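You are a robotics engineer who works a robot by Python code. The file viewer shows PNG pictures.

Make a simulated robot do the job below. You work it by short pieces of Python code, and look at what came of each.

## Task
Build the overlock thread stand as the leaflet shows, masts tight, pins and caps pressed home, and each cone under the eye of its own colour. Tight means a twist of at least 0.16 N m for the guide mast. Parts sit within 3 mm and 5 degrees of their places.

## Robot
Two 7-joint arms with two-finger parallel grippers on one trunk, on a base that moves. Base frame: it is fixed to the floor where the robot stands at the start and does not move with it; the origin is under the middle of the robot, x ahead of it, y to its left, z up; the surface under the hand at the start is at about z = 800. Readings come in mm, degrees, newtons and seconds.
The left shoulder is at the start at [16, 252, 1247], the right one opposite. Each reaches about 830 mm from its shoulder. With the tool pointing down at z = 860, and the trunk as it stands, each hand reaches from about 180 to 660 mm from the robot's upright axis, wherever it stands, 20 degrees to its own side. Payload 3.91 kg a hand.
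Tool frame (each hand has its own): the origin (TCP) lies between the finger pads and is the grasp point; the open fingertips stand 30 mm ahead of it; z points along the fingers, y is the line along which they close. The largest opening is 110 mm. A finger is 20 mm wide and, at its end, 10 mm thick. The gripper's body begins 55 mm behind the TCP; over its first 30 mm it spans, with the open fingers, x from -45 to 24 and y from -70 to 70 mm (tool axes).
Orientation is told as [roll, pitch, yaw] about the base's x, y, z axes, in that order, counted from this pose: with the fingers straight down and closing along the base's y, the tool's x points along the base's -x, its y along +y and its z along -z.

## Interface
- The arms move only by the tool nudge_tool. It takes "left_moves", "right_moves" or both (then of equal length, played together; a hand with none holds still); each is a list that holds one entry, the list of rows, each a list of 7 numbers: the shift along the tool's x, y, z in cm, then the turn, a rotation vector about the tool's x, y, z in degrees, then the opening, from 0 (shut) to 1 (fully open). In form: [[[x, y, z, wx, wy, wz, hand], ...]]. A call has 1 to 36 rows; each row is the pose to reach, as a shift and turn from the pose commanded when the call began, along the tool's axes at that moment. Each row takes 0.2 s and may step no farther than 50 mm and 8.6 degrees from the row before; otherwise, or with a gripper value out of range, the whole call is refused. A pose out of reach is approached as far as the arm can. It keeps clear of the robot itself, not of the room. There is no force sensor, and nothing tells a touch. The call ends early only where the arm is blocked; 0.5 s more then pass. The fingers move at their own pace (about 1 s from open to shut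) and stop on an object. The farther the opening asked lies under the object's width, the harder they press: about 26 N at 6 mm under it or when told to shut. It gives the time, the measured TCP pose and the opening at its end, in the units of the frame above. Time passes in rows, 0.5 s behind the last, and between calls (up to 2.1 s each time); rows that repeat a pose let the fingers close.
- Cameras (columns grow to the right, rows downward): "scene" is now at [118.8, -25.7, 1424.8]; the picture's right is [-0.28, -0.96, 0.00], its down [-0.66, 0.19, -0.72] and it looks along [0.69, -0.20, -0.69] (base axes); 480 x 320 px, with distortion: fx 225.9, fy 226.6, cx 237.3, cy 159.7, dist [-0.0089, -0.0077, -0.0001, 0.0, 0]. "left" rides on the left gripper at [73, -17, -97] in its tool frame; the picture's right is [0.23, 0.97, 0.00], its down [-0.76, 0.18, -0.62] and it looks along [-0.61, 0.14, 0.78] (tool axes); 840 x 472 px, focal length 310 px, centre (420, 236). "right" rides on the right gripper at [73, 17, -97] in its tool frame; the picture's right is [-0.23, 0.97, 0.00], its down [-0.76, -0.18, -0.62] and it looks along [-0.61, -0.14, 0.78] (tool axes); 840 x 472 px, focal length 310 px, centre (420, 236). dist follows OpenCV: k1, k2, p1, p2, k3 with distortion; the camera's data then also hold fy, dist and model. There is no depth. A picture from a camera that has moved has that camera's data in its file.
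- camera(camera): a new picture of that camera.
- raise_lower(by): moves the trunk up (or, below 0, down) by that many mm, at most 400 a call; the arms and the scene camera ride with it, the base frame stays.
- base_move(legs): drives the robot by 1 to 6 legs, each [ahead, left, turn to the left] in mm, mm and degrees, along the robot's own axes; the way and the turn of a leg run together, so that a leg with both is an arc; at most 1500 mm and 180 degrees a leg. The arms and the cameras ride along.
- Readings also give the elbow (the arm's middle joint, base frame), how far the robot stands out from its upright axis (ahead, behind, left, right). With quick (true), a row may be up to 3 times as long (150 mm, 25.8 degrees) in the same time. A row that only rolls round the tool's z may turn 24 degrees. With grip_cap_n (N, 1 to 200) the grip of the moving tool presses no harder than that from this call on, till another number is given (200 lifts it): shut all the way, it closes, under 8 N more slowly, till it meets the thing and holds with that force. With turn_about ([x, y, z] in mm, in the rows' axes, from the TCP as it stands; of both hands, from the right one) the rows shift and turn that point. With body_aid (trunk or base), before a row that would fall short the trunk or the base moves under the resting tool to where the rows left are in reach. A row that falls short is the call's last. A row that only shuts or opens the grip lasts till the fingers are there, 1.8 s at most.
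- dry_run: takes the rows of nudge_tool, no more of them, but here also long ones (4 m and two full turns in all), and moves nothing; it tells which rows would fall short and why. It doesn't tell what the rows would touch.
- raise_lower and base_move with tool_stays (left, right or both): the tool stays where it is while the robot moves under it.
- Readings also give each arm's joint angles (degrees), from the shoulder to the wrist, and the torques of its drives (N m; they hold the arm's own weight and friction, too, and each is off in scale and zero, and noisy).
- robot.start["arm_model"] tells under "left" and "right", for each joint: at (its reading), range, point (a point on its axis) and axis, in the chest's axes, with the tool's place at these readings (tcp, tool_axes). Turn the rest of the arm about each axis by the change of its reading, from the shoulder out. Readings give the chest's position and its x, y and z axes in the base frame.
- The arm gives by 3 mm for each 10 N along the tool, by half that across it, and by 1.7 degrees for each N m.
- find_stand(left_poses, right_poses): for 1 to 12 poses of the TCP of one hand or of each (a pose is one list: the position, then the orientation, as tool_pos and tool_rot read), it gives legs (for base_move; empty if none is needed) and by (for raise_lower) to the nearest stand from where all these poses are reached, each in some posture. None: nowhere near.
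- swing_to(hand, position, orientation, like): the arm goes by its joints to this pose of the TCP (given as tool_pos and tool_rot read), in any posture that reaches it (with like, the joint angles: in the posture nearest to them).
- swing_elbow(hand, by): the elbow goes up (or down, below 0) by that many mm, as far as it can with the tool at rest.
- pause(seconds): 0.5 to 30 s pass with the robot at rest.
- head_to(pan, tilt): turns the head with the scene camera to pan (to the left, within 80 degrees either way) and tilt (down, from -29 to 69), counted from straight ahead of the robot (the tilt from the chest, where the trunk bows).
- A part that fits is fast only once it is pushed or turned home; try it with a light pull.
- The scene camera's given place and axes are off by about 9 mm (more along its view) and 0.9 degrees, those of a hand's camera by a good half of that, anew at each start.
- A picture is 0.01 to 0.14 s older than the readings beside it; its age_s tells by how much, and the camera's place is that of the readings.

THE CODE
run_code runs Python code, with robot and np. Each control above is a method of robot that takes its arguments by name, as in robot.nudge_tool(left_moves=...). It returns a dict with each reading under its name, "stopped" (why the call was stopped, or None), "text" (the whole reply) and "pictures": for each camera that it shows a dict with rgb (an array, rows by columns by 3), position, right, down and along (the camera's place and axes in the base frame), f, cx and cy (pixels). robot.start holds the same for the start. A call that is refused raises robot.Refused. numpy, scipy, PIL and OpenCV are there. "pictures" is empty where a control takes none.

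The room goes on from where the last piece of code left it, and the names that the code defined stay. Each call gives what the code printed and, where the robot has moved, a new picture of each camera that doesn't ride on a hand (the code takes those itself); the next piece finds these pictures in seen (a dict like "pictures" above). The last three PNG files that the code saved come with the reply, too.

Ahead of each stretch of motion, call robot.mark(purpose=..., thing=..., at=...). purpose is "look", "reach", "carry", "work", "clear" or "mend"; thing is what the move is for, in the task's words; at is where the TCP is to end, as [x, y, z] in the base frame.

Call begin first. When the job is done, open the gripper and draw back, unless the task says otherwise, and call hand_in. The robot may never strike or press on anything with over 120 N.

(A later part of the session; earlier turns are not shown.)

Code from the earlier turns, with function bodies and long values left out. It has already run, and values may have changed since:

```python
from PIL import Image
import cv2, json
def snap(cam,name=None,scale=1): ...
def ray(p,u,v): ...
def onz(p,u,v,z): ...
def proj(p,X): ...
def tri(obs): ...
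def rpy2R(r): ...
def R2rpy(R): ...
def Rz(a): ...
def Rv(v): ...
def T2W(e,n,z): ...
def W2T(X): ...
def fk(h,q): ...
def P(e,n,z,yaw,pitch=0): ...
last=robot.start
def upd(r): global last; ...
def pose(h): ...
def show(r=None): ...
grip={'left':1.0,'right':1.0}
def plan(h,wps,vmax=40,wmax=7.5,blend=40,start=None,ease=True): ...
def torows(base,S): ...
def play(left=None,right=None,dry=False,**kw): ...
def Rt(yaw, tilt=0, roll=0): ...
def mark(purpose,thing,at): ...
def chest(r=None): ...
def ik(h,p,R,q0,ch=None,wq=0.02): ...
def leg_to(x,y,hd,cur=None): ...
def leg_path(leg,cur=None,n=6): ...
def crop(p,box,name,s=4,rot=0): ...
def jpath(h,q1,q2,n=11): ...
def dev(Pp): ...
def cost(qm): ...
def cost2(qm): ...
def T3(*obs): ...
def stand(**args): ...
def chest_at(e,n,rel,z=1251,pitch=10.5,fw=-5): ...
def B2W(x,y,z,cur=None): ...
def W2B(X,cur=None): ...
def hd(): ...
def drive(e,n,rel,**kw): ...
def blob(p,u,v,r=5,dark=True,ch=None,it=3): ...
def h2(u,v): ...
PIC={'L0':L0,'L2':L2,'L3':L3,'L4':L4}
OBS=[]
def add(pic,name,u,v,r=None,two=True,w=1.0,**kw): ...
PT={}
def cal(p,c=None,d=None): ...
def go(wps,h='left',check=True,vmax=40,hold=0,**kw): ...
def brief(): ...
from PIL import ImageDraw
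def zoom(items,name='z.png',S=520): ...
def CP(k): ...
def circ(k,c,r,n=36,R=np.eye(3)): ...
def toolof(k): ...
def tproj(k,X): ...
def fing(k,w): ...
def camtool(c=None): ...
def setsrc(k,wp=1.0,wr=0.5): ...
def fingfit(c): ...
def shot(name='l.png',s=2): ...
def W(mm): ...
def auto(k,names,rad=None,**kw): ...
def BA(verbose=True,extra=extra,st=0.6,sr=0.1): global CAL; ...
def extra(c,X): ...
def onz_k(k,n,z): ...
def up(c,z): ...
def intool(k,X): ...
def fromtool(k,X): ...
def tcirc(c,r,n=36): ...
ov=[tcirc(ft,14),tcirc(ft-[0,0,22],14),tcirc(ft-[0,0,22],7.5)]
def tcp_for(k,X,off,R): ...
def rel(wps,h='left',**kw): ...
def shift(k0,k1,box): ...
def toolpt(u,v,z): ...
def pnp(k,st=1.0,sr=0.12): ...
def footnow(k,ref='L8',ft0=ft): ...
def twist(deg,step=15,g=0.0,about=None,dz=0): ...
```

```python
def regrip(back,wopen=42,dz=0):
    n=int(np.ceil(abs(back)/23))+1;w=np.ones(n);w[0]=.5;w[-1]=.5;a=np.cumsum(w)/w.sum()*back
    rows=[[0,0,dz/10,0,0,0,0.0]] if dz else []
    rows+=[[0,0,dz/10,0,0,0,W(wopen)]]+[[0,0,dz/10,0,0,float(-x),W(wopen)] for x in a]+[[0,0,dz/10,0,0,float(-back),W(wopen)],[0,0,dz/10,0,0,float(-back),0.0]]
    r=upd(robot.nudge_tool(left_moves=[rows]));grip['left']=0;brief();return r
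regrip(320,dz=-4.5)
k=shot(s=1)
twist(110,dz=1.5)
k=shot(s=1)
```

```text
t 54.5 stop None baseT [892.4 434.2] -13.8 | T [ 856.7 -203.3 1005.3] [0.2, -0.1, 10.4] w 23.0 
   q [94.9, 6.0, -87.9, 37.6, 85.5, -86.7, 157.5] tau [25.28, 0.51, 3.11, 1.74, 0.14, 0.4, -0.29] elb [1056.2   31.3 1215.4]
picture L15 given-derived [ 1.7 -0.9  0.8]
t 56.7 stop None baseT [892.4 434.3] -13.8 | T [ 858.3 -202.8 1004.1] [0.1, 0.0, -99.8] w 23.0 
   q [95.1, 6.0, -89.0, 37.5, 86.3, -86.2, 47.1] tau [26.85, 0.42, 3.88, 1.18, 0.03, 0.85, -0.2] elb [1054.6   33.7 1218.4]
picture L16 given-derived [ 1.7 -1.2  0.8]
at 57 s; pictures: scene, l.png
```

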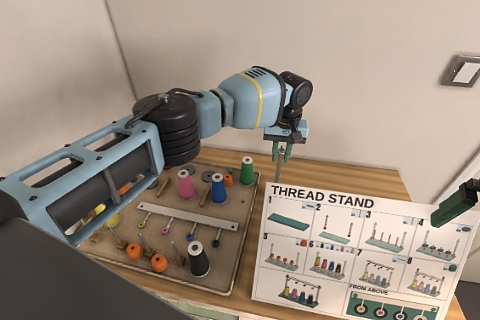

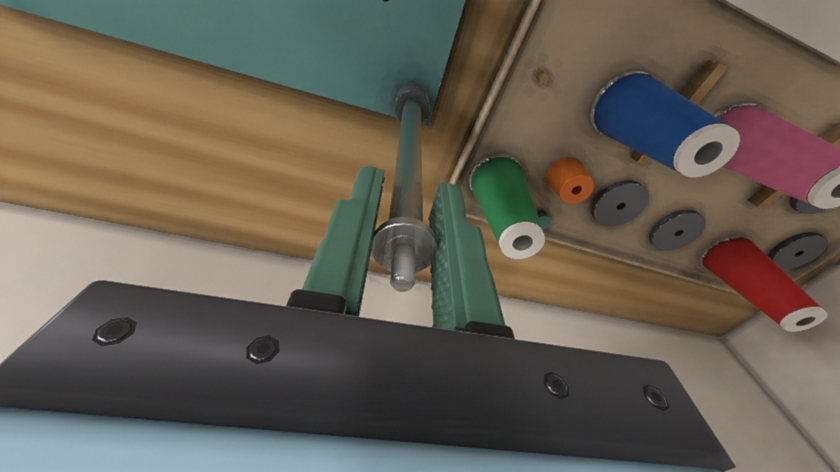

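```python
twist(100,dz=1.0)
k=shot(s=1)
zoom([('L15',412,103,25,ov),('L16',412,103,25,ov),(k,412,103,25,ov),('L15',404,250,45),('L16',404,250,45),(k,404,250,45)])
```

```text
t 58.6 stop None baseT [892.4 434.2] -13.8 | T [ 859.8 -204.1 1004. ] [0.1, -0.1, 160.4] w 23.0 
   q [95.3, 6.2, -90.5, 37.5, 87.7, -85.3, -52.8] tau [22.43, -1.72, 3.05, 3.06, 0.82, 0.42, -0.3] elb [1055.9   30.4 1220.8]
picture L17 given-derived [ 0.8 -0.8  0.1]
at 59 s; pictures: scene, l.png, z.png
```

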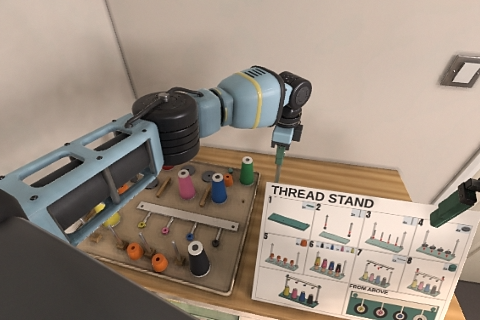

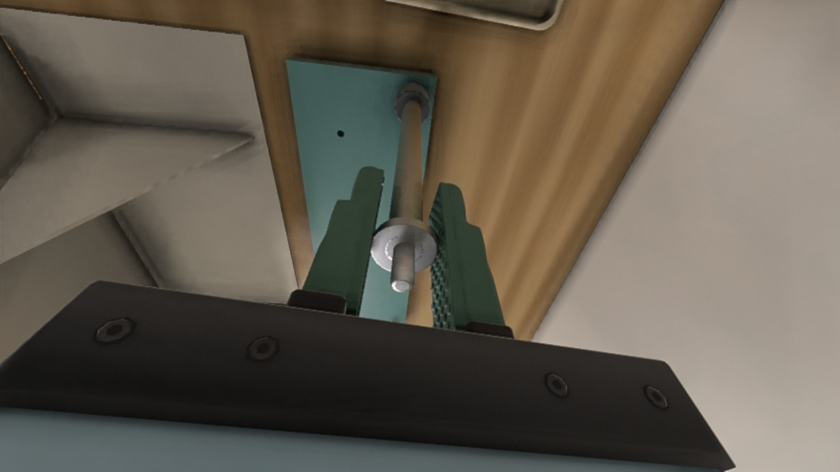

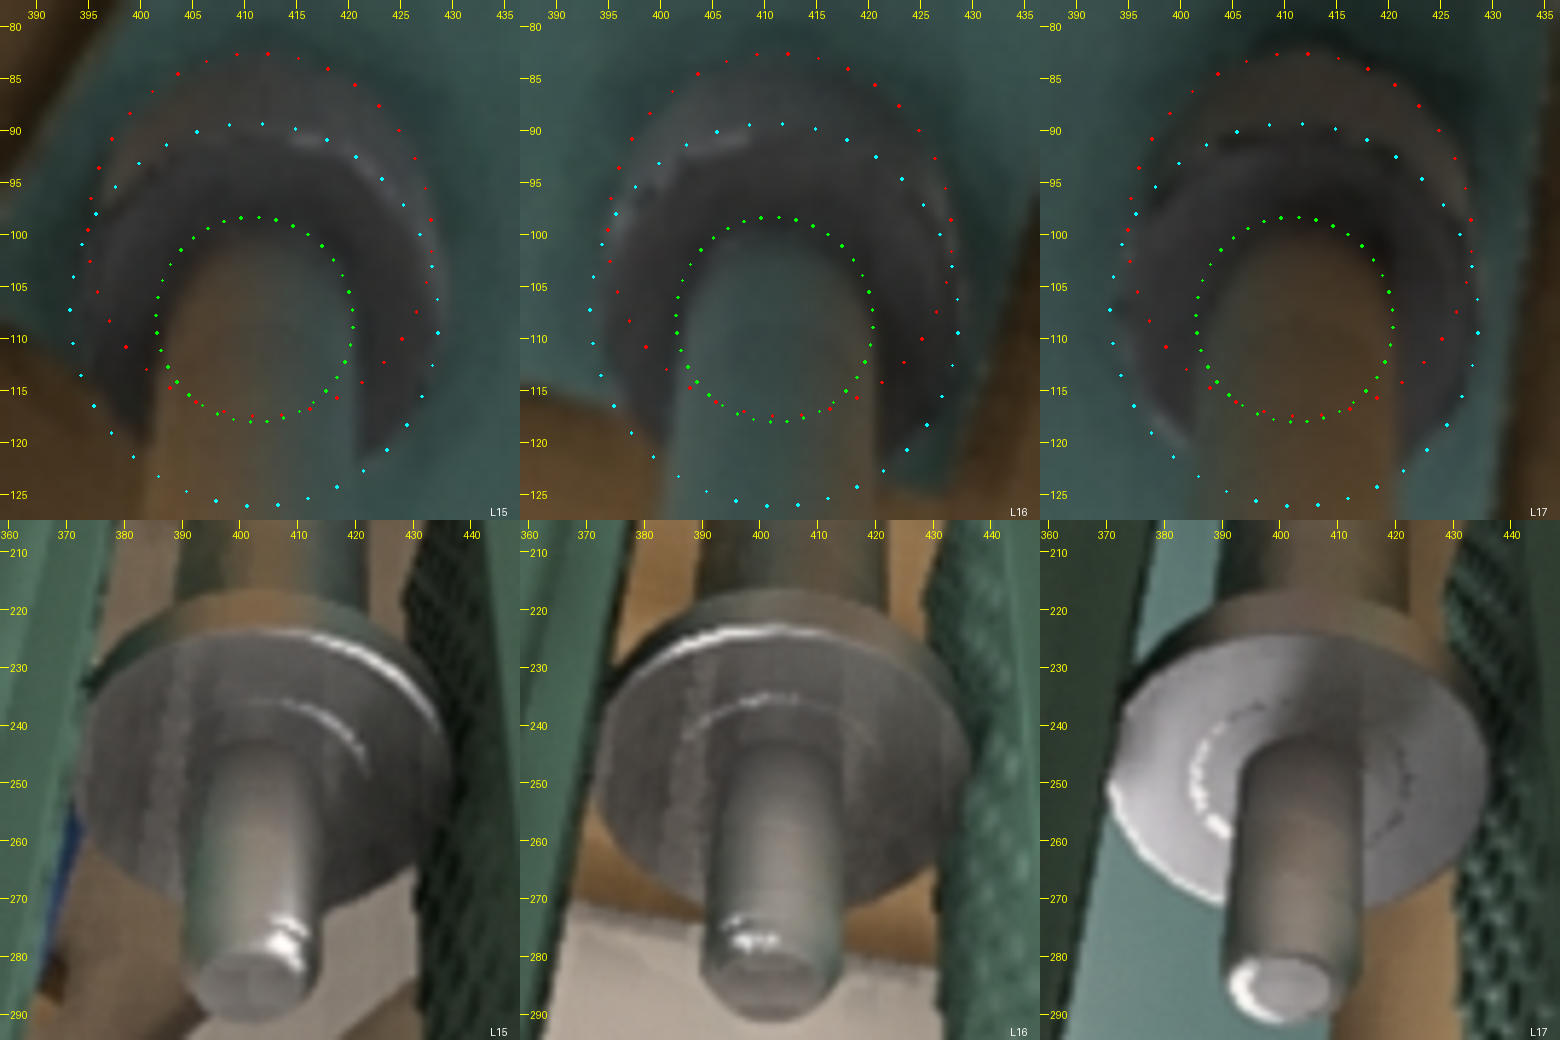

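```python
def twist2(deg,about,pre=(0,0,0),dz=0,step=15,g=0.0):
    n=int(np.ceil(abs(deg)/step))+1;w=np.ones(n)
    if n>2: w[0]=.5;w[-1]=.5
    a=np.cumsum(w)/w.sum()*deg;p=pose('left')[1].T@np.array(pre,float)
    rows=[[float(p[0]/10),float(p[1]/10),float((p[2]+dz*x/deg)/10),0,0,float(x),g] for x in a]
    if np.any(p): rows=[[*map(float,p/10),0,0,0,g]]+rows
    r=upd(robot.nudge_tool(left_moves=[rows],turn_about=list(map(float,about))));grip['left']=g;brief();return r
twist2(105,[-2.2,0,0],pre=(4.0,-0.5,0),dz=0.5)
k=shot(s=1)
```

```text
t 60.7 stop None baseT [892.4 434.2] -13.8 | T [ 858.9 -205.  1003.8] [0.2, 0.2, 55.2] w 23.0 
   q [95.0, 5.8, -89.0, 36.5, 86.5, -85.7, -158.5] tau [21.33, 1.1, 1.95, 0.57, -0.07, 0.03, -0.3] elb [1054.1   30.7 1215.7]
picture L18 given-derived [ 0.  -0.8  0.2]
at 61 s; pictures: scene, l.png
```

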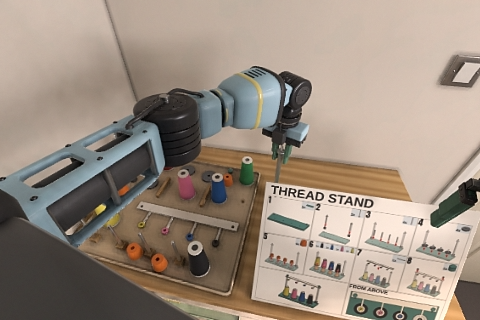

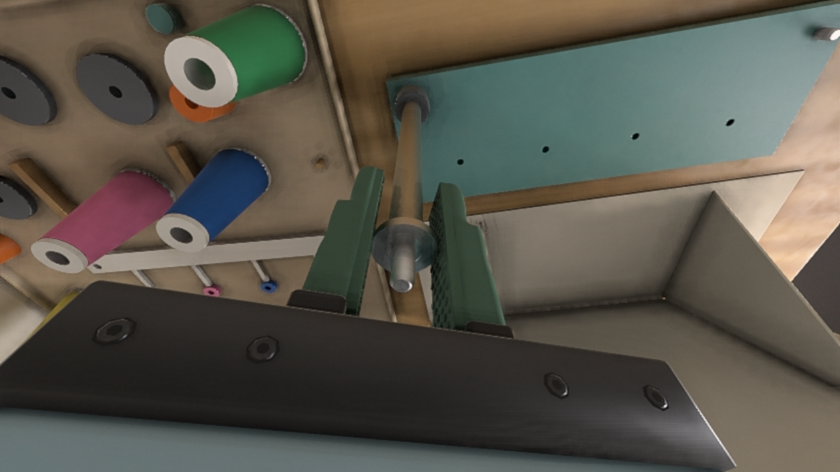

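```python
auto('L18',['H1','H2','H3','H4','d4','d3','blue','pink']);pnp('L18')
auto('L16',['green','blue','red','d4','d3','d2']);pnp('L16')
Image.fromarray(PIC['L15']['rgb']).save('a.png')
auto('L15',['blue','barR','barL','H1','eyeY','eyeP']);pnp('L15')
for kk in('L12','L13','L14','L15','L16','L18'):
    d,q=shift('L12',kk,(380,205,430,290));print(kk,W2T(fromtool(kk,[0,0,0])),d,round(q,2))
```

```text
pnp L18 [-1.42, 0.69, 0.62, -0.04, -0.03, 0.0] maxres 1.06
pnp L16 [-0.34, 0.15, 0.71, 0.08, -0.05, -0.1] maxres 0.56
moved L15 blue -3.6 -11.8
moved L15 barL -3.8 1.9
moved L15 eyeY -0.5 3.5
moved L15 eyeP 0.9 -4.3
pnp L15 [2.0, 1.53, 1.05, -0.15, 0.34, 0.04] maxres 11.38
L12 [ 857.7 -201.8 1008.6] [0. 0.] 1.0
L13 [ 858.  -201.8 1008.4] [0.3 0.2] 0.16
L14 [ 857.7 -202.2 1006.9] [-0.5  1.3] 0.39
L15 [ 858.4 -201.4 1006.3] [-1.3  7.2] 0.34
L16 [ 857.9 -202.7 1004.8] [-2.4  7.7] 0.42
L18 [ 857.4 -204.6 1004.4] [-2.6  7.7] 0.29
at 61 s; pictures: a.png
```

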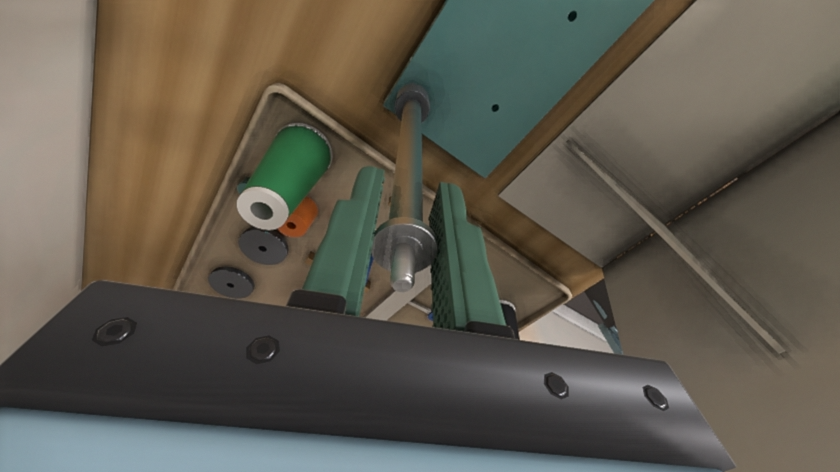

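```python
OBS[:]=[o for o in OBS if o[0]!='L15'];auto('L15',['green','d4','d3','H1','H2']);pnp('L15')
def platecheck(k,names=('H1','H2','H3','H4')):
    keep=[o for o in OBS if o[0]==k and o[1] in names]
    OBS[:]=[o for o in OBS if o not in keep];pnp(k)
    for o in keep: print(o[1],W2T(onz(CP(k),o[2],o[3],PT[o[1]][2]))-W2T(PT[o[1]]))
    OBS.extend(keep)
platecheck('L18');platecheck('L15')
for kk in('L15','L16','L18'): print(kk,W2T(fromtool(kk,[0,0,0])))
zoom([('L18',412,103,25,ov),('L18',404,250,45),('L18',230,150,120)])
```

```text
pnp L15 [0.04, 0.82, -0.08, 0.0, -0.02, 0.02] maxres 0.1
pnp L18 [-1.17, 0.62, 0.37, -0.07, -0.03, 0.04] maxres 0.12
H1 [ 0.4 -1.5  0. ]
H2 [ 0.4 -1.   0. ]
H3 [ 0.3 -0.4  0. ]
H4 [0.3 0.1 0. ]
pnp L15 [0.05, 0.81, -0.01, 0.03, -0.02, 0.01] maxres 0.09
H1 [0.1 0.2 0. ]
H2 [-0.   0.1 -0. ]
L15 [ 856.6 -202.5 1005.3]
L16 [ 857.9 -202.7 1004.8]
L18 [ 857.6 -204.6 1004.2]
at 61 s; pictures: z.png
```

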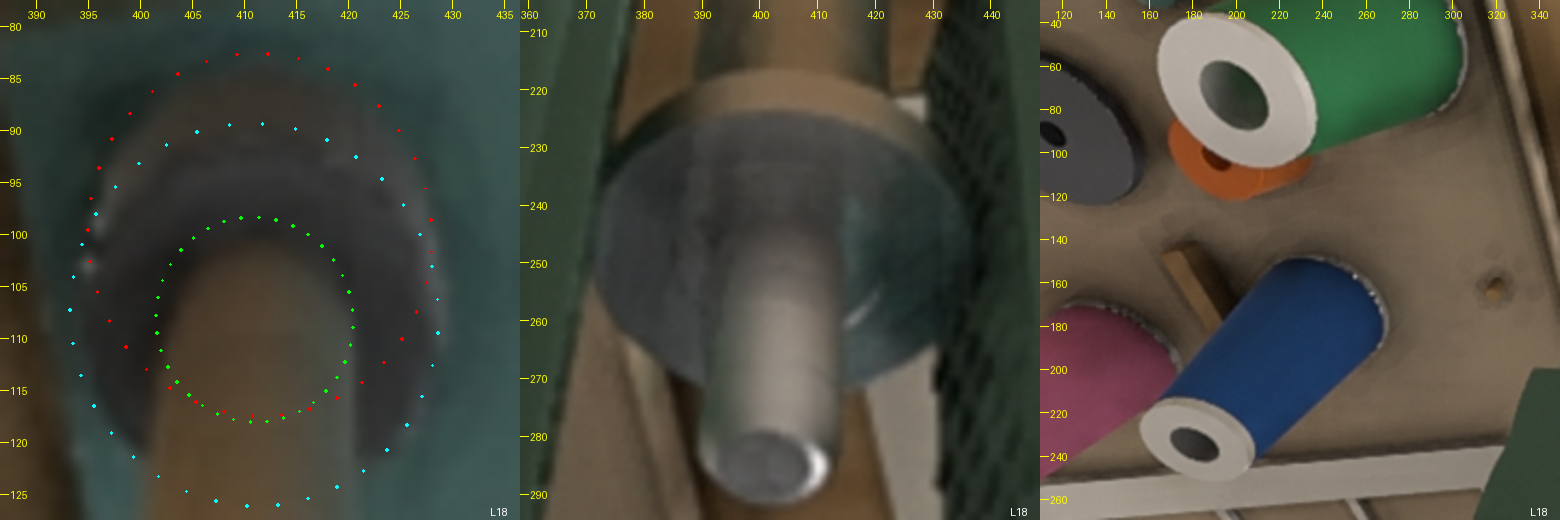

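```python
def regrip(back,wopen=42,d=(0,0,0)):
    n=int(np.ceil(abs(back)/23))+1;w=np.ones(n);w[0]=.5;w[-1]=.5;a=np.cumsum(w)/w.sum()*back
    d=[float(x/10) for x in d]
    rows=[[0,0,0,0,0,0,W(wopen)],[*d,0,0,0,W(wopen)]]+[[*d,0,0,float(-x),W(wopen)] for x in a]+[[*d,0,0,float(-back),W(wopen)],[*d,0,0,float(-back),0.0]]
    r=upd(robot.nudge_tool(left_moves=[rows]));grip['left']=0;brief();return r
regrip(320,d=(-1.7,0,-1.5))
k=shot(s=1);f=footnow(k);print(f)
twist2(110,[f[0]*0.7,0,0],dz=0.5)
```

```text
t 65.4 stop None baseT [892.4 434.2] -13.8 | T [ 858.7 -203.7 1004.2] [0.2, -0.2, 15.4] w 23.0 
   q [94.7, 5.9, -87.9, 37.0, 85.5, -86.6, 162.0] tau [23.64, 0.31, 2.38, 1.03, 0.31, 0.13, -0.29] elb [1058.1   32.3 1214.9]
picture L19 given-derived [1.5 0.5 2.3]
[ -0.   -0.7 183.9]
t 67.6 stop None baseT [892.4 434.2] -13.8 | T [ 858.3 -203.7 1004.1] [0.1, -0.3, -94.7] w 23.0 
   q [94.8, 6.2, -89.0, 37.8, 86.1, -85.9, 52.4] tau [21.45, -0.95, 2.98, 1.9, 0.8, -0.57, -0.28] elb [1059.5   34.7 1217.8]
at 68 s; pictures: scene, l.png
```

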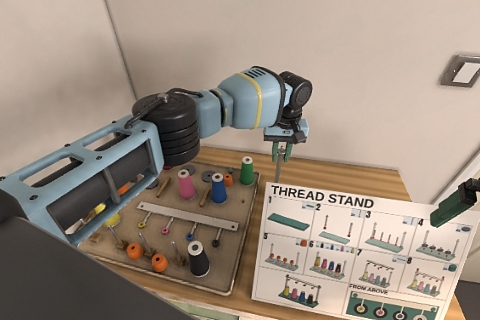

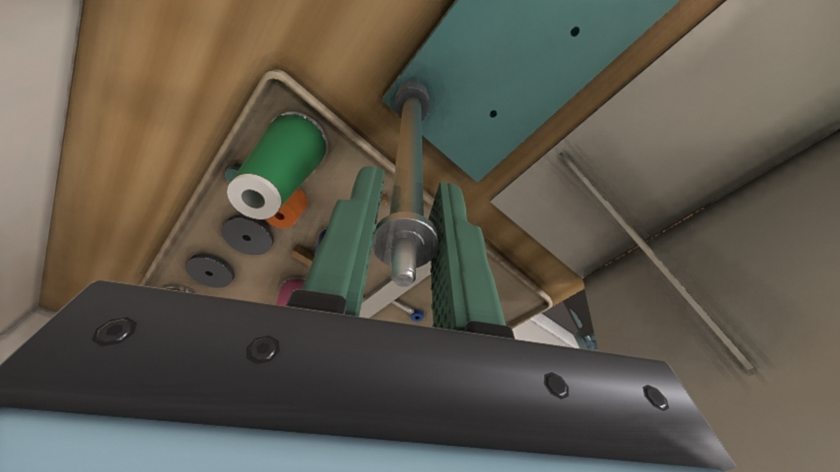

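```python
twist2(100,[0.5,0,0],dz=0.0)
k=shot(s=1)
```

```text
t 69.5 stop None baseT [892.3 434.2] -13.8 | T [ 857.6 -204.7 1003.7] [0.1, 0.0, 165.2] w 23.0 
   q [95.6, 6.4, -91.1, 38.1, 88.3, -85.1, -47.5] tau [24.57, 0.87, 2.68, 1.34, 0.44, -0.65, -0.27] elb [1057.1   32.  1222.2]
picture L20 given-derived [ 2.8 -0.2 -0.8]
at 69 s; pictures: scene, l.png
```

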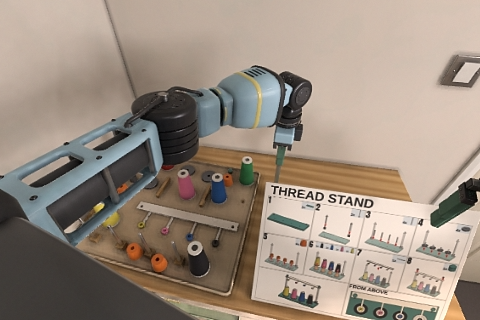

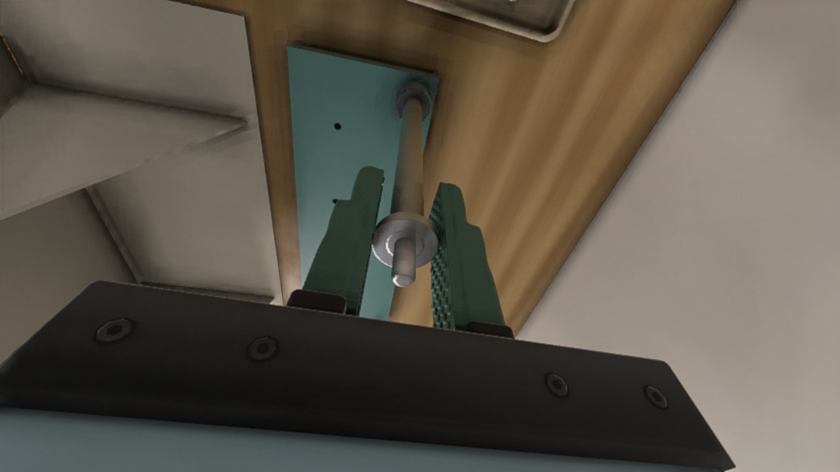

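```python
twist2(112,[0.5,0,0],dz=0.5)
k=shot(s=1)
auto(k,['H1','H2','H3','H4','d4','d3','blue','pink']);platecheck(k)
auto('L19',['green','d4','d3','H1','H2']);platecheck('L19')
for kk in('L19',k): print(kk,W2T(fromtool(kk,[0,0,0])),shift('L14',kk,(380,205,430,290)))
zoom([('L19',412,103,25,ov),('L20',412,103,25,ov),(k,412,103,25,ov),('L19',404,250,45),('L20',404,250,45),(k,404,250,45)])
```

```text
t 71.6 stop None baseT [892.4 434.2] -13.8 | T [ 859.3 -204.  1002.7] [0.1, 0.1, 53.2] w 23.0 
   q [94.8, 6.3, -89.0, 38.0, 86.4, -85.8, -159.7] tau [22.7, -0.46, 2.71, 1.01, 0.59, -0.49, -0.27] elb [1059.4   33.4 1216.9]
picture L21 given-derived [1.  0.1 1.9]
moved L21 H1 -1.7 -2.6
moved L21 H2 -1.6 -2.4
moved L21 H3 -1.7 -1.9
pnp L21 [-0.98, 1.01, 1.2, -0.04, -0.03, 0.01] maxres 0.11
H1 [ 0.2 -1.8  0. ]
H2 [ 0.2 -1.5  0. ]
H3 [ 0.2 -1.   0. ]
H4 [ 0.  -0.7  0. ]
moved L19 H1 -2.2 -1.3
moved L19 H2 -2.2 -1.2
pnp L19 [0.21, 0.16, 0.21, -0.0, -0.01, -0.03] maxres 0.1
H1 [ 0.8 -2.   0. ]
H2 [ 0.9 -1.6  0. ]
L19 [ 858.8 -203.5 1004.4] (array([0.3, 1.4]), np.float64(0.5088745951652527))
L21 [ 858.2 -203.2 1003.9] (array([-0.3,  1.3]), np.float64(0.7241305708885193))
at 72 s; pictures: scene, l.png, z.png
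```

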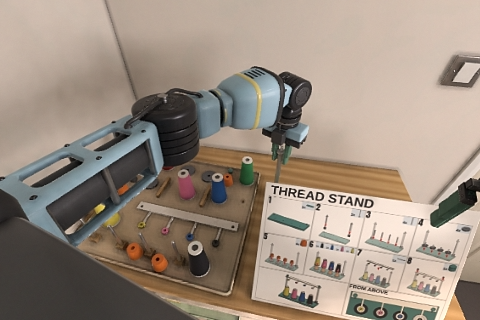

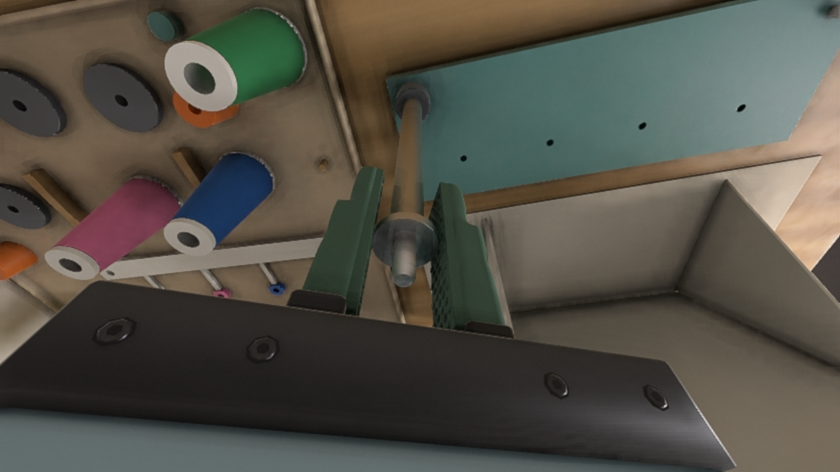

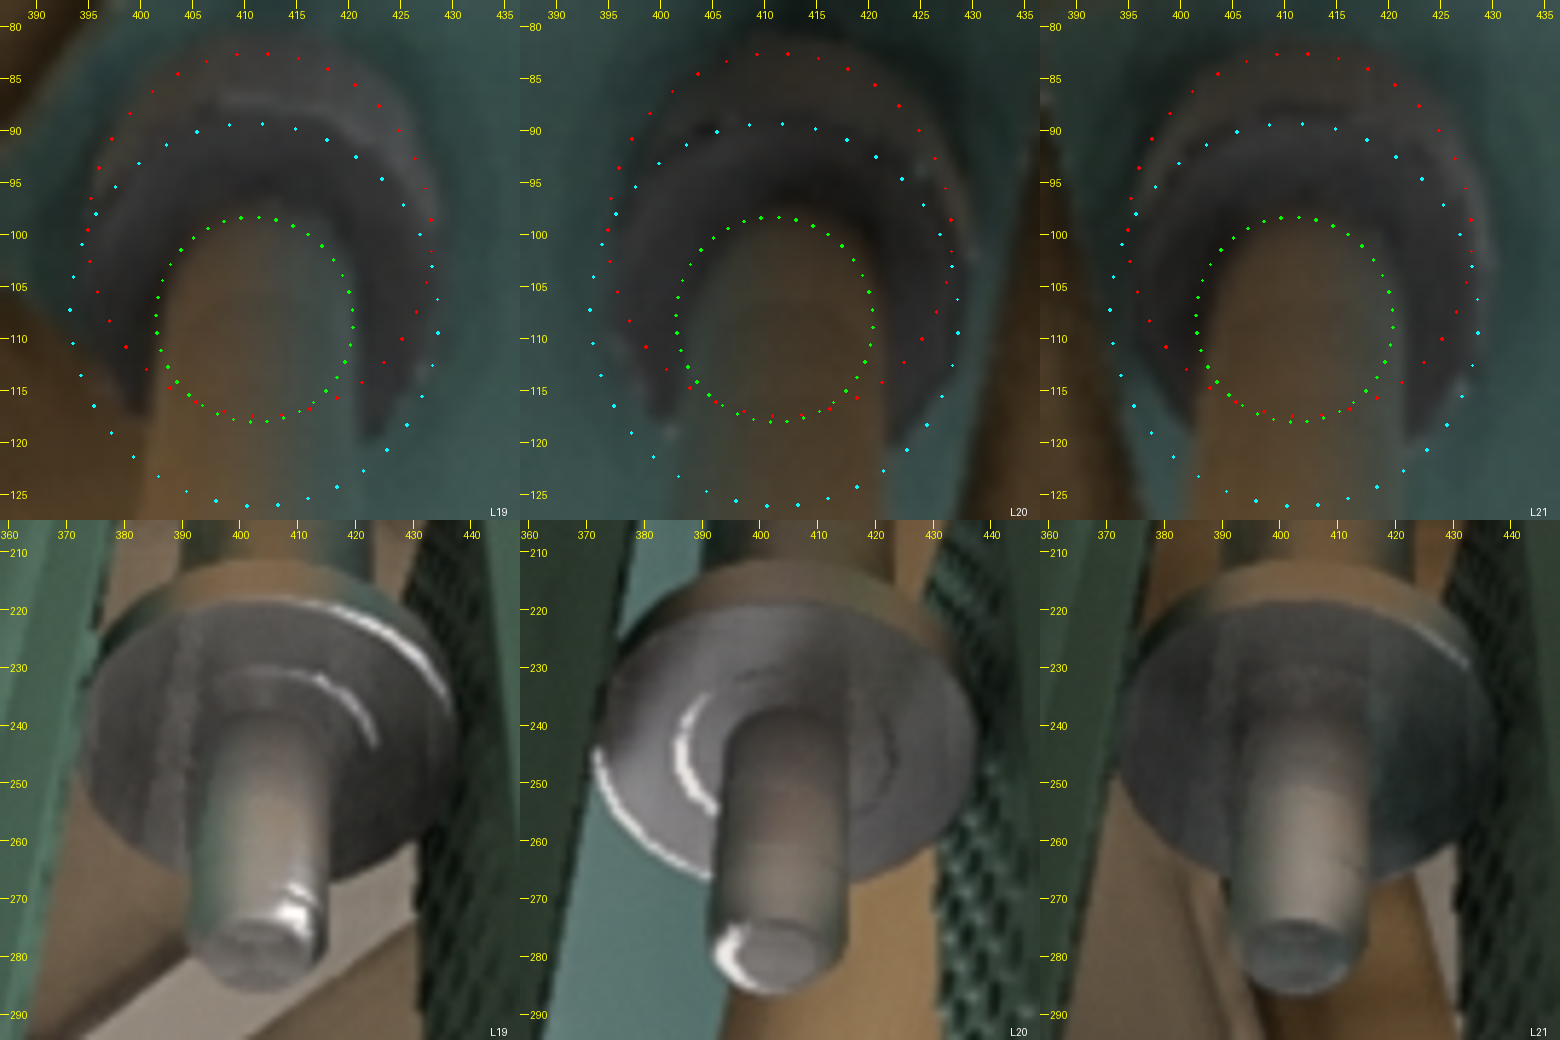

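```python
def enh(items,name='z.png',S=390,nc=4):
    tiles=[]
    for k,u,v,hf in items:
        g=PIC[k]['rgb'].astype(np.float32)
        M=np.array([[2*hf/S,0,u-hf],[0,2*hf/S,v-hf]],np.float32)
        a=cv2.warpAffine(g,M,(S,S),flags=cv2.INTER_CUBIC|cv2.WARP_INVERSE_MAP)
        lo,hi=np.percentile(a,[1,92]);a=np.clip((a-lo)/(hi-lo),0,1)*255
        im=Image.fromarray(a.astype(np.uint8));ImageDraw.Draw(im).text((5,5),k,fill='yellow');tiles.append(im)
    nr=(len(tiles)+nc-1)//nc;o=Image.new('RGB',(nc*S,nr*S))
    for i,t in enumerate(tiles): o.paste(t,(i%nc*S,i//nc*S))
    o.save(name)
enh([('L7',402.5,275,15),('L12',402.5,276,15),('L13',402.5,276,15),('L14',402.5,277,15),('L15',401,284,15),('L16',401,284,15),('L17',401,284,15),('L18',401,284,15),('L19',403,279,15),('L20',403,279,15),('L21',403,279,15)])
enh([(k,412,101,22) for k in('L7','L12','L13','L14','L15','L16','L17','L18','L19','L20','L21')],'y.png')
```

```text
at 72 s; pictures: z.png, y.png
```

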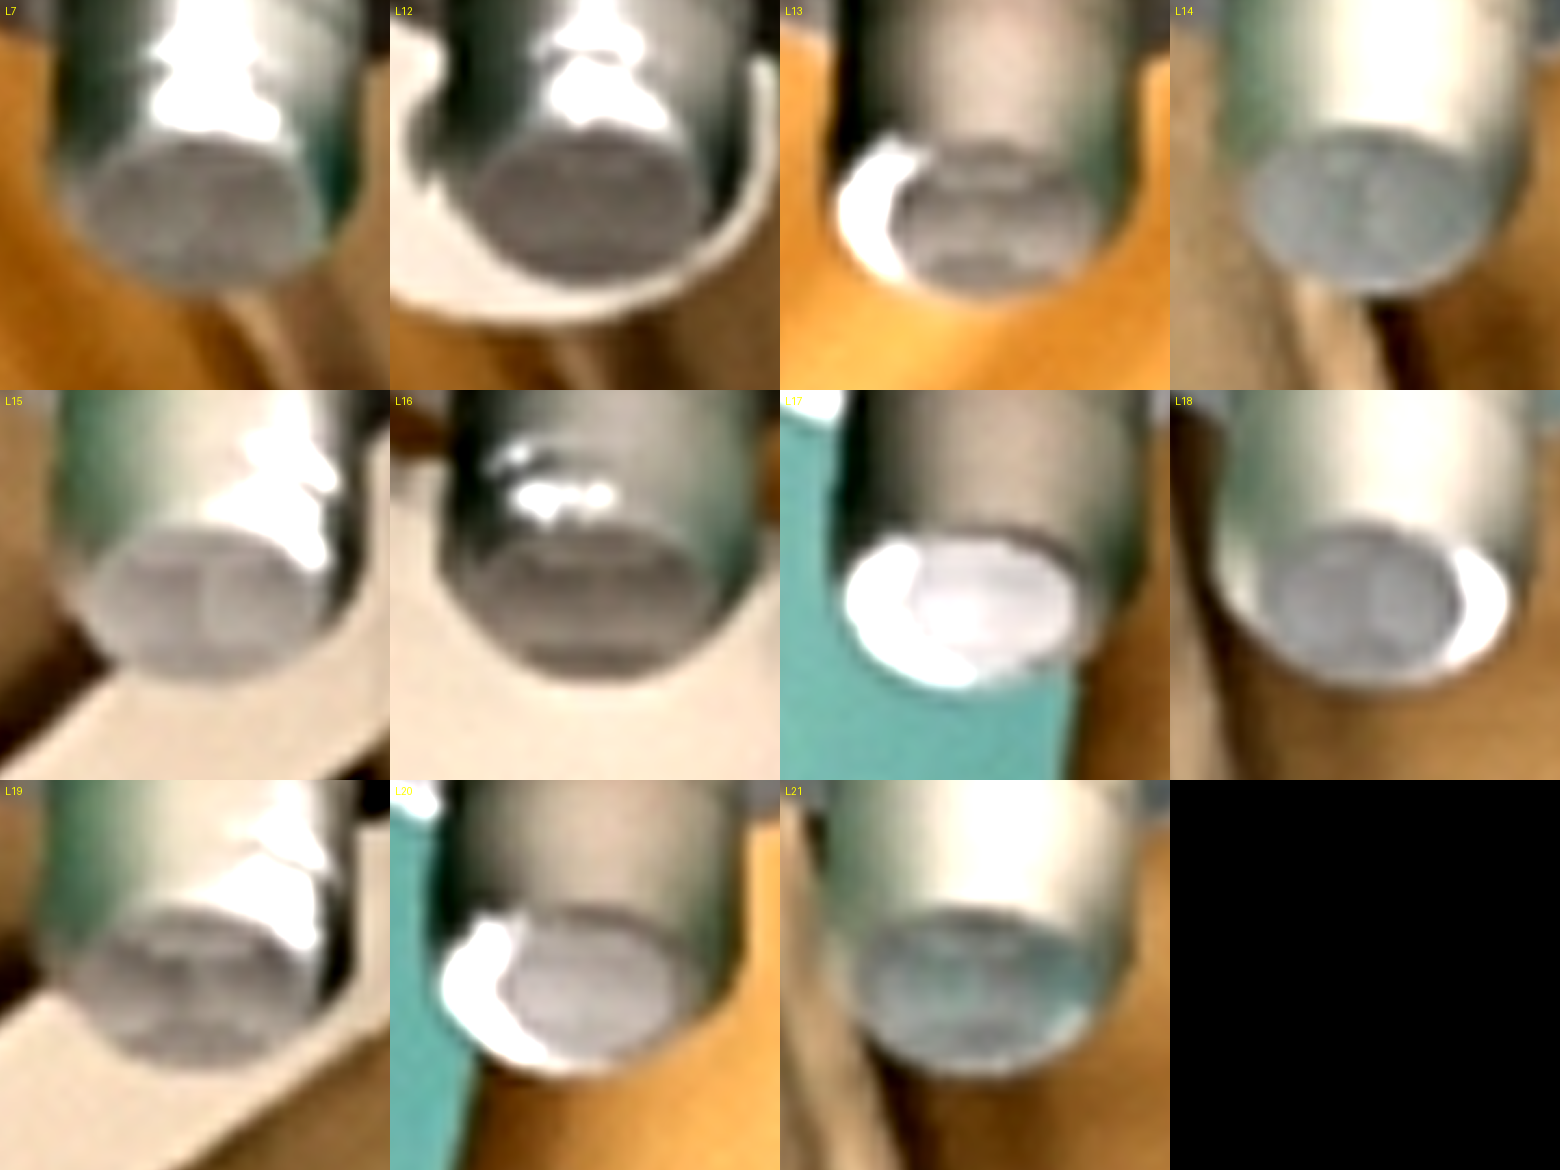

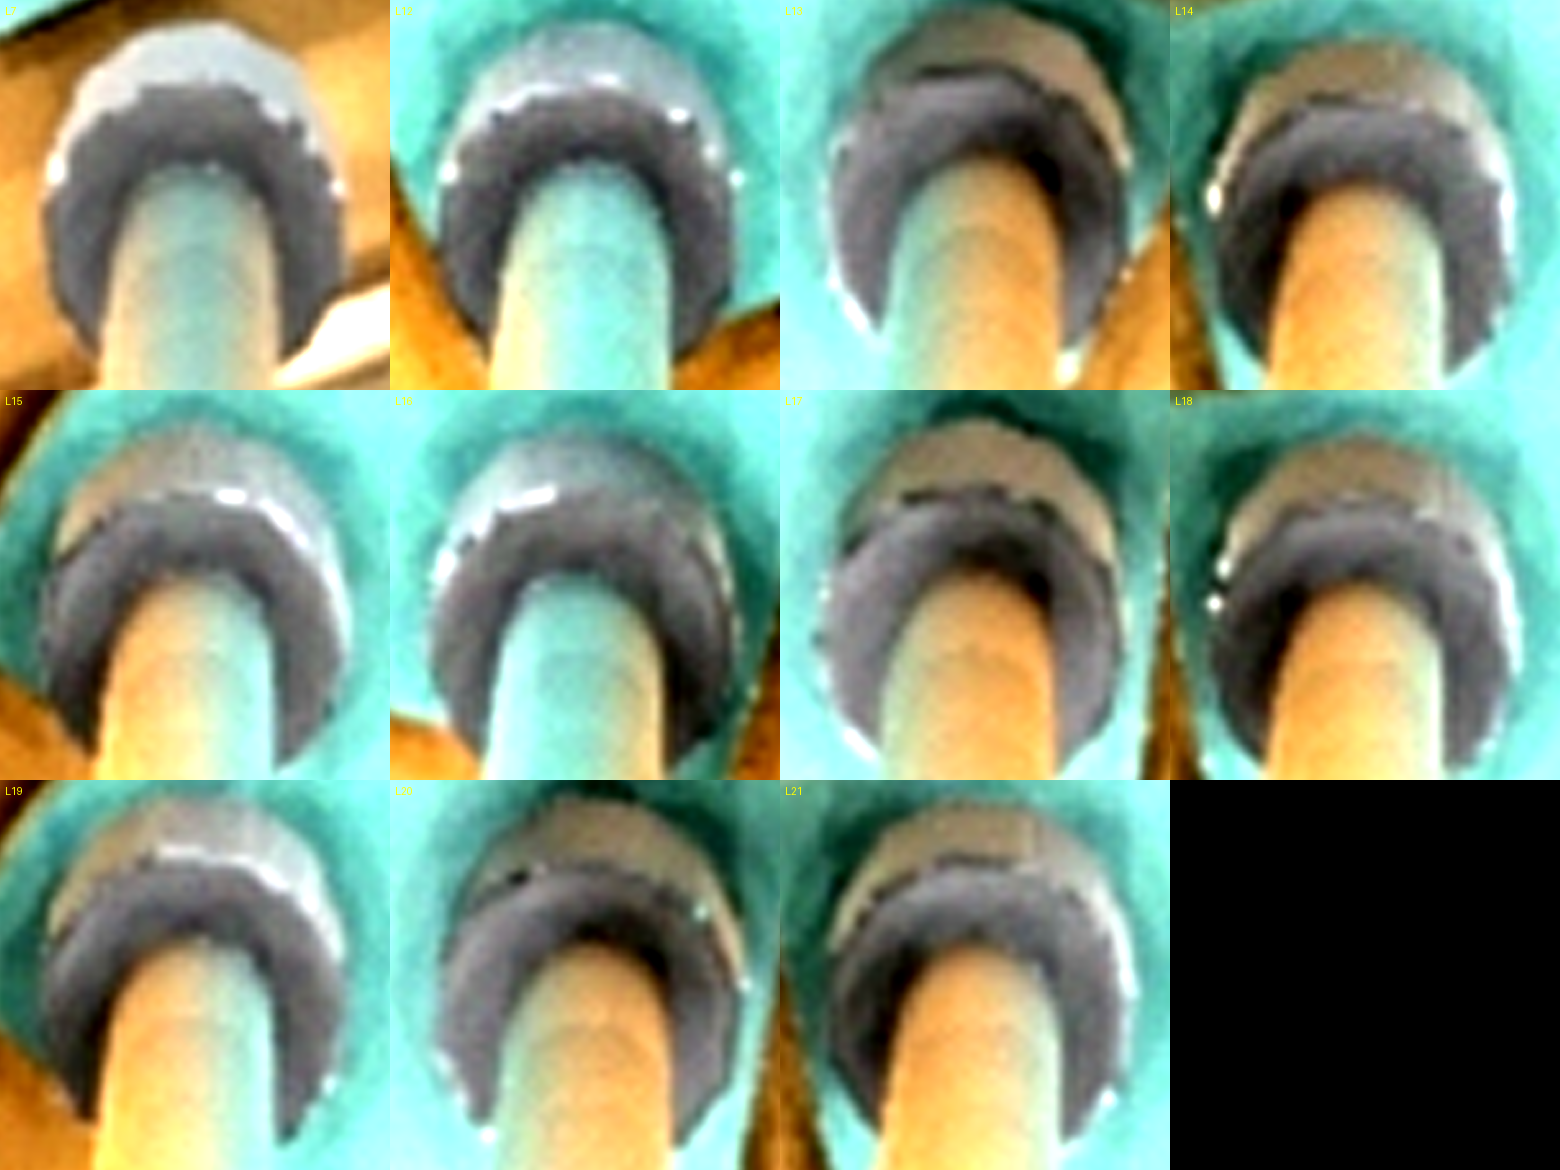

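```python
b=PT['blue'];g=PT['green']
def ring(k,c,z,r): return circ(k,up(c,z),r,48)
its=[]
for kk,c in(('L14',b),('L14',g),('L6',g),('L16',b),('L6',b),('L4',b)):
    uv=proj(CP(kk),up(c,810));its.append((kk,uv[0],uv[1],42,[ring(kk,c,804,26),ring(kk,c,808,26)]))
zoom(its)
```

```text
at 72 s; pictures: z.png
```

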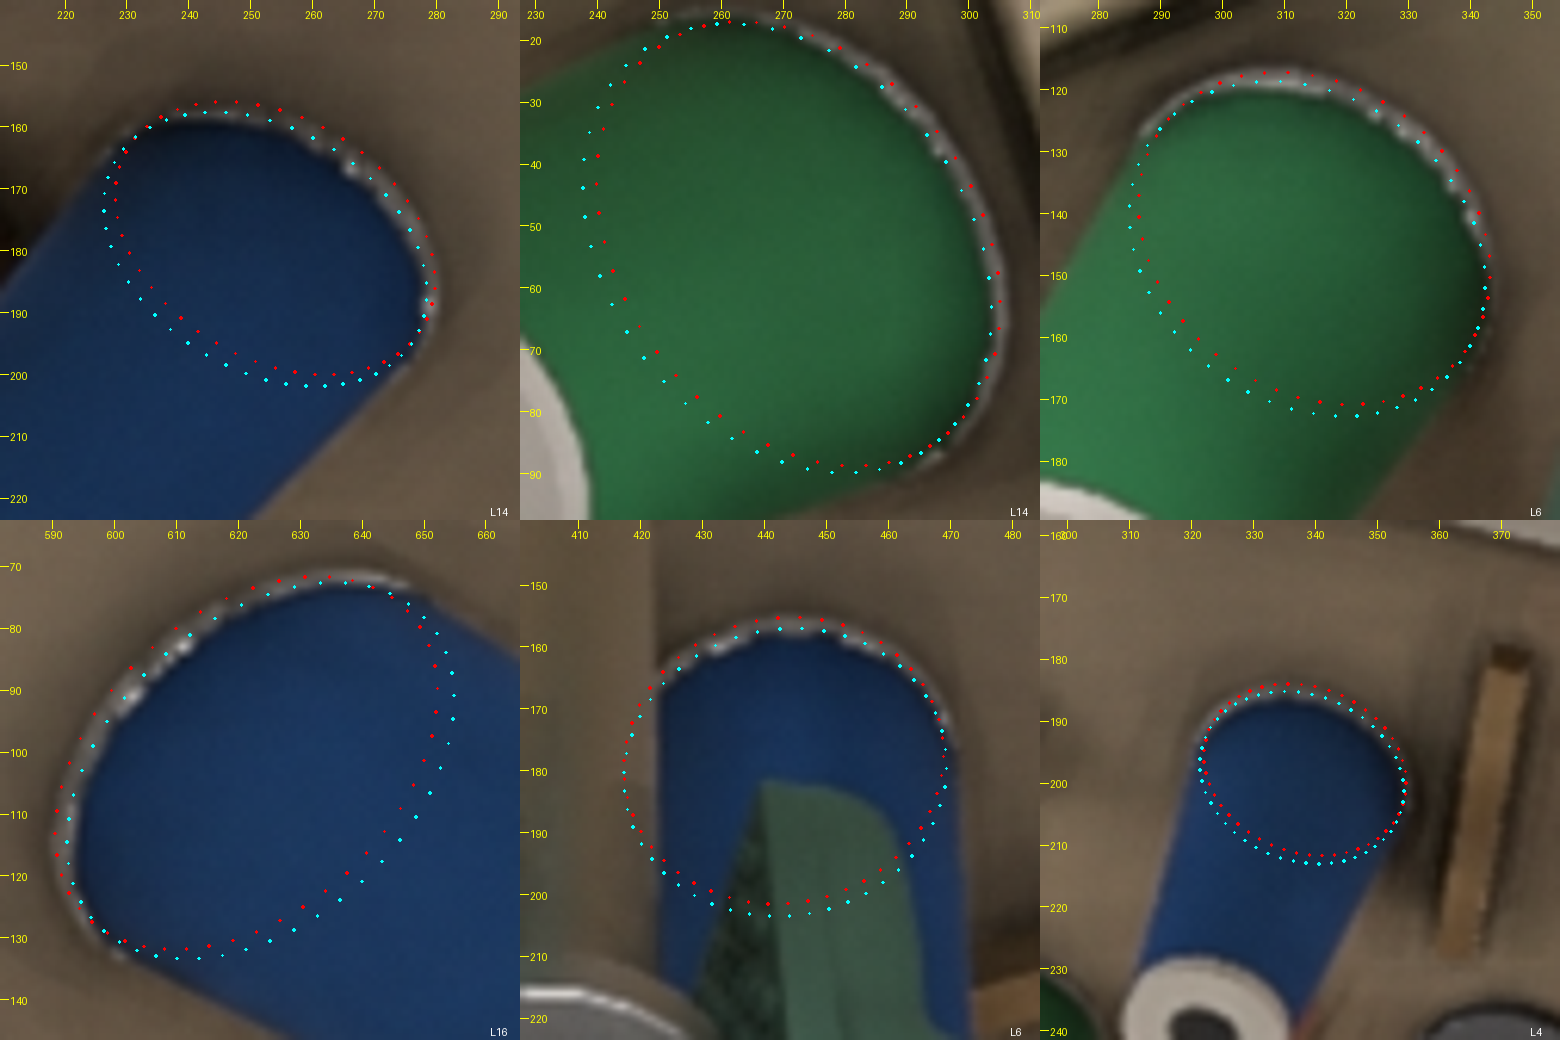

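```python
regrip(322,d=(0,0,-0.5))
k=shot(s=1);f=footnow(k);print(f)
for i in range(2):
    twist2(161,[f[0]*0.5,0,0],dz=0.6,step=18)
    k=shot(s=1)
    if last['left_joint torques'][6]<-0.4: break
```

```text
t 76.4 stop None baseT [892.4 434.2] -13.8 | T [ 858.2 -203.7 1003.7] [0.2, -0.1, 15.4] w 23.0 
   q [94.7, 6.0, -87.4, 37.4, 85.0, -86.7, 162.2] tau [22.95, 0.49, 2.69, 2.39, 0.8, -0.24, -0.22] elb [1055.9   30.6 1215.5]
picture L22 given-derived [0.2 0.  1.4]
[ -0.7  -0.4 183.9]
t 78.8 stop None baseT [892.4 434.2] -13.8 | T [ 858.8 -204.1 1004. ] [0.1, -0.2, -145.5] w 23.0 
   q [95.2, 6.4, -90.0, 38.1, 87.1, -85.5, 1.7] tau [22.5, -0.71, 2.28, 1.76, 0.61, -0.5, -0.29] elb [1058.8   31.6 1218.3]
picture L23 given-derived [ 1.  -0.4  0.1]
t 81.1 stop None baseT [892.4 434.2] -13.8 | T [ 858.5 -204.1 1003.6] [0.0, 0.1, 53.5] w 23.0 
   q [94.7, 6.3, -88.8, 37.8, 86.1, -85.8, -159.5] tau [21.09, 0.34, 2.38, 1.37, 0.66, -0.74, -0.29] elb [1057.6   31.7 1216.8]
picture L24 given-derived [ 1.1 -0.1  1.1]
at 81 s; pictures: scene, l.png
```

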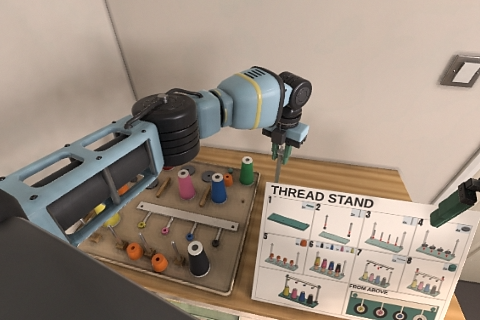

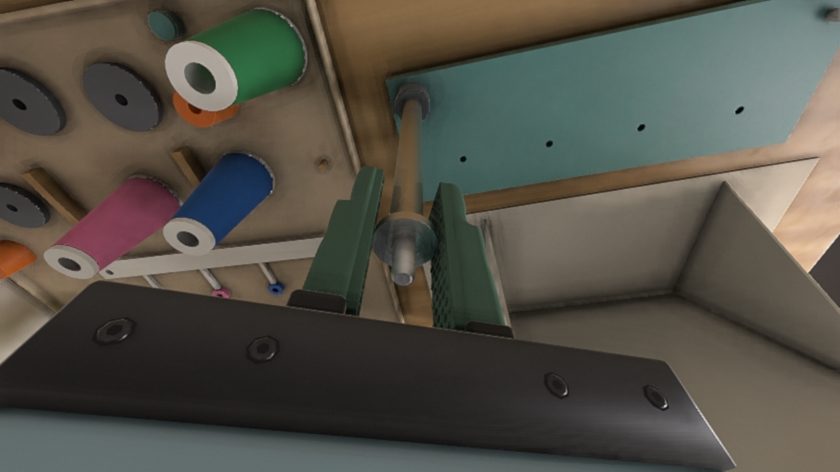

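```python
def plate_update(k,names=('H1','H2','H3','H4')):
    """refit the plate's holes (rigid, in plane) from picture k, whose pose is already fitted"""
    ob=[o for o in OBS if o[0]==k and o[1] in names];A=np.array([PT[o[1]][:2] for o in ob]);Bq=np.array([onz(CP(k),o[2],o[3],PT[o[1]][2])[:2] for o in ob])
    a,b=A.mean(0),Bq.mean(0);H=(A-a).T@(Bq-b);th=np.arctan2(H[0,1]-H[1,0],H[0,0]+H[1,1]);Rr=Rz(np.degrees(th))[:2,:2]
    for n in('H1','H2','H3','H4','sL','sR'): PT[n]=np.r_[Rr@(PT[n][:2]-a)+b,PT[n][2]]
    print('plate moved',b-a,round(np.degrees(th),2),'sL',W2T(PT['sL']),'sR',W2T(PT['sR']))
ux=(PT['H1']-PT['H4']);ux[2]=0;ux/=np.linalg.norm(ux);uy=np.cross([0,0,1],ux)
PT['sL']=up(T2W(858.3,-201.6,0),819.6);d=PT['sL']-PT['H1'];print(d@ux,d@uy)
PT['sR']=PT['H4']-ux*(d@ux)+uy*(d@uy)
plate_update('L21')
for kk in('L22','L24'):
    auto(kk,['green','d4','d3','H1','H2'] if kk=='L22' else ['H1','H2','H3','H4','d4','d3','blue','pink']);platecheck(kk)
for kk in('L21','L22','L24'): print(kk,W2T(fromtool(kk,[0,0,0])),shift('L21',kk,(380,205,430,290)),shift('L21',kk,(399,93,425,116)))
enh([(k,412,101,22) for k in('L21','L22','L23','L24')]+[(k,404,250,45) for k in('L21','L22','L23','L24')],'y.png')
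```

```text
36.24845916174813 -61.964489002781264
plate moved [-0.1 -1.3] -0.29 sL [ 858.1 -203.6  819.6] sR [ 545.9 -198.2  819.7]
pnp L22 [0.02, 0.04, 0.39, -0.02, -0.09, -0.01] maxres 0.08
H1 [ 1.2 -0.1  0. ]
H2 [ 1.4 -0.1  0. ]
pnp L24 [-0.54, 0.72, 0.64, -0.04, -0.01, 0.01] maxres 0.09
H1 [-0.   0.1  0. ]
H2 [0. 0. 0.]
H3 [0.  0.1 0. ]
H4 [-0.1  0.1  0. ]
L21 [ 858.2 -203.2 1003.9] (array([0., 0.]), np.float64(1.0)) (array([0., 0.]), np.float64(0.9999998807907104))
L22 [ 858.3 -203.6 1004.1] (array([-0.3, -0.7]), np.float64(0.45951130986213684)) (array([-0.5,  0.5]), np.float64(0.88817298412323))
L24 [ 857.9 -203.5 1004.2] (array([-0.6, -0.8]), np.float64(0.7846421003341675)) (array([-0.1,  0.6]), np.float64(0.9693701267242432))
at 81 s; pictures: y.png
```

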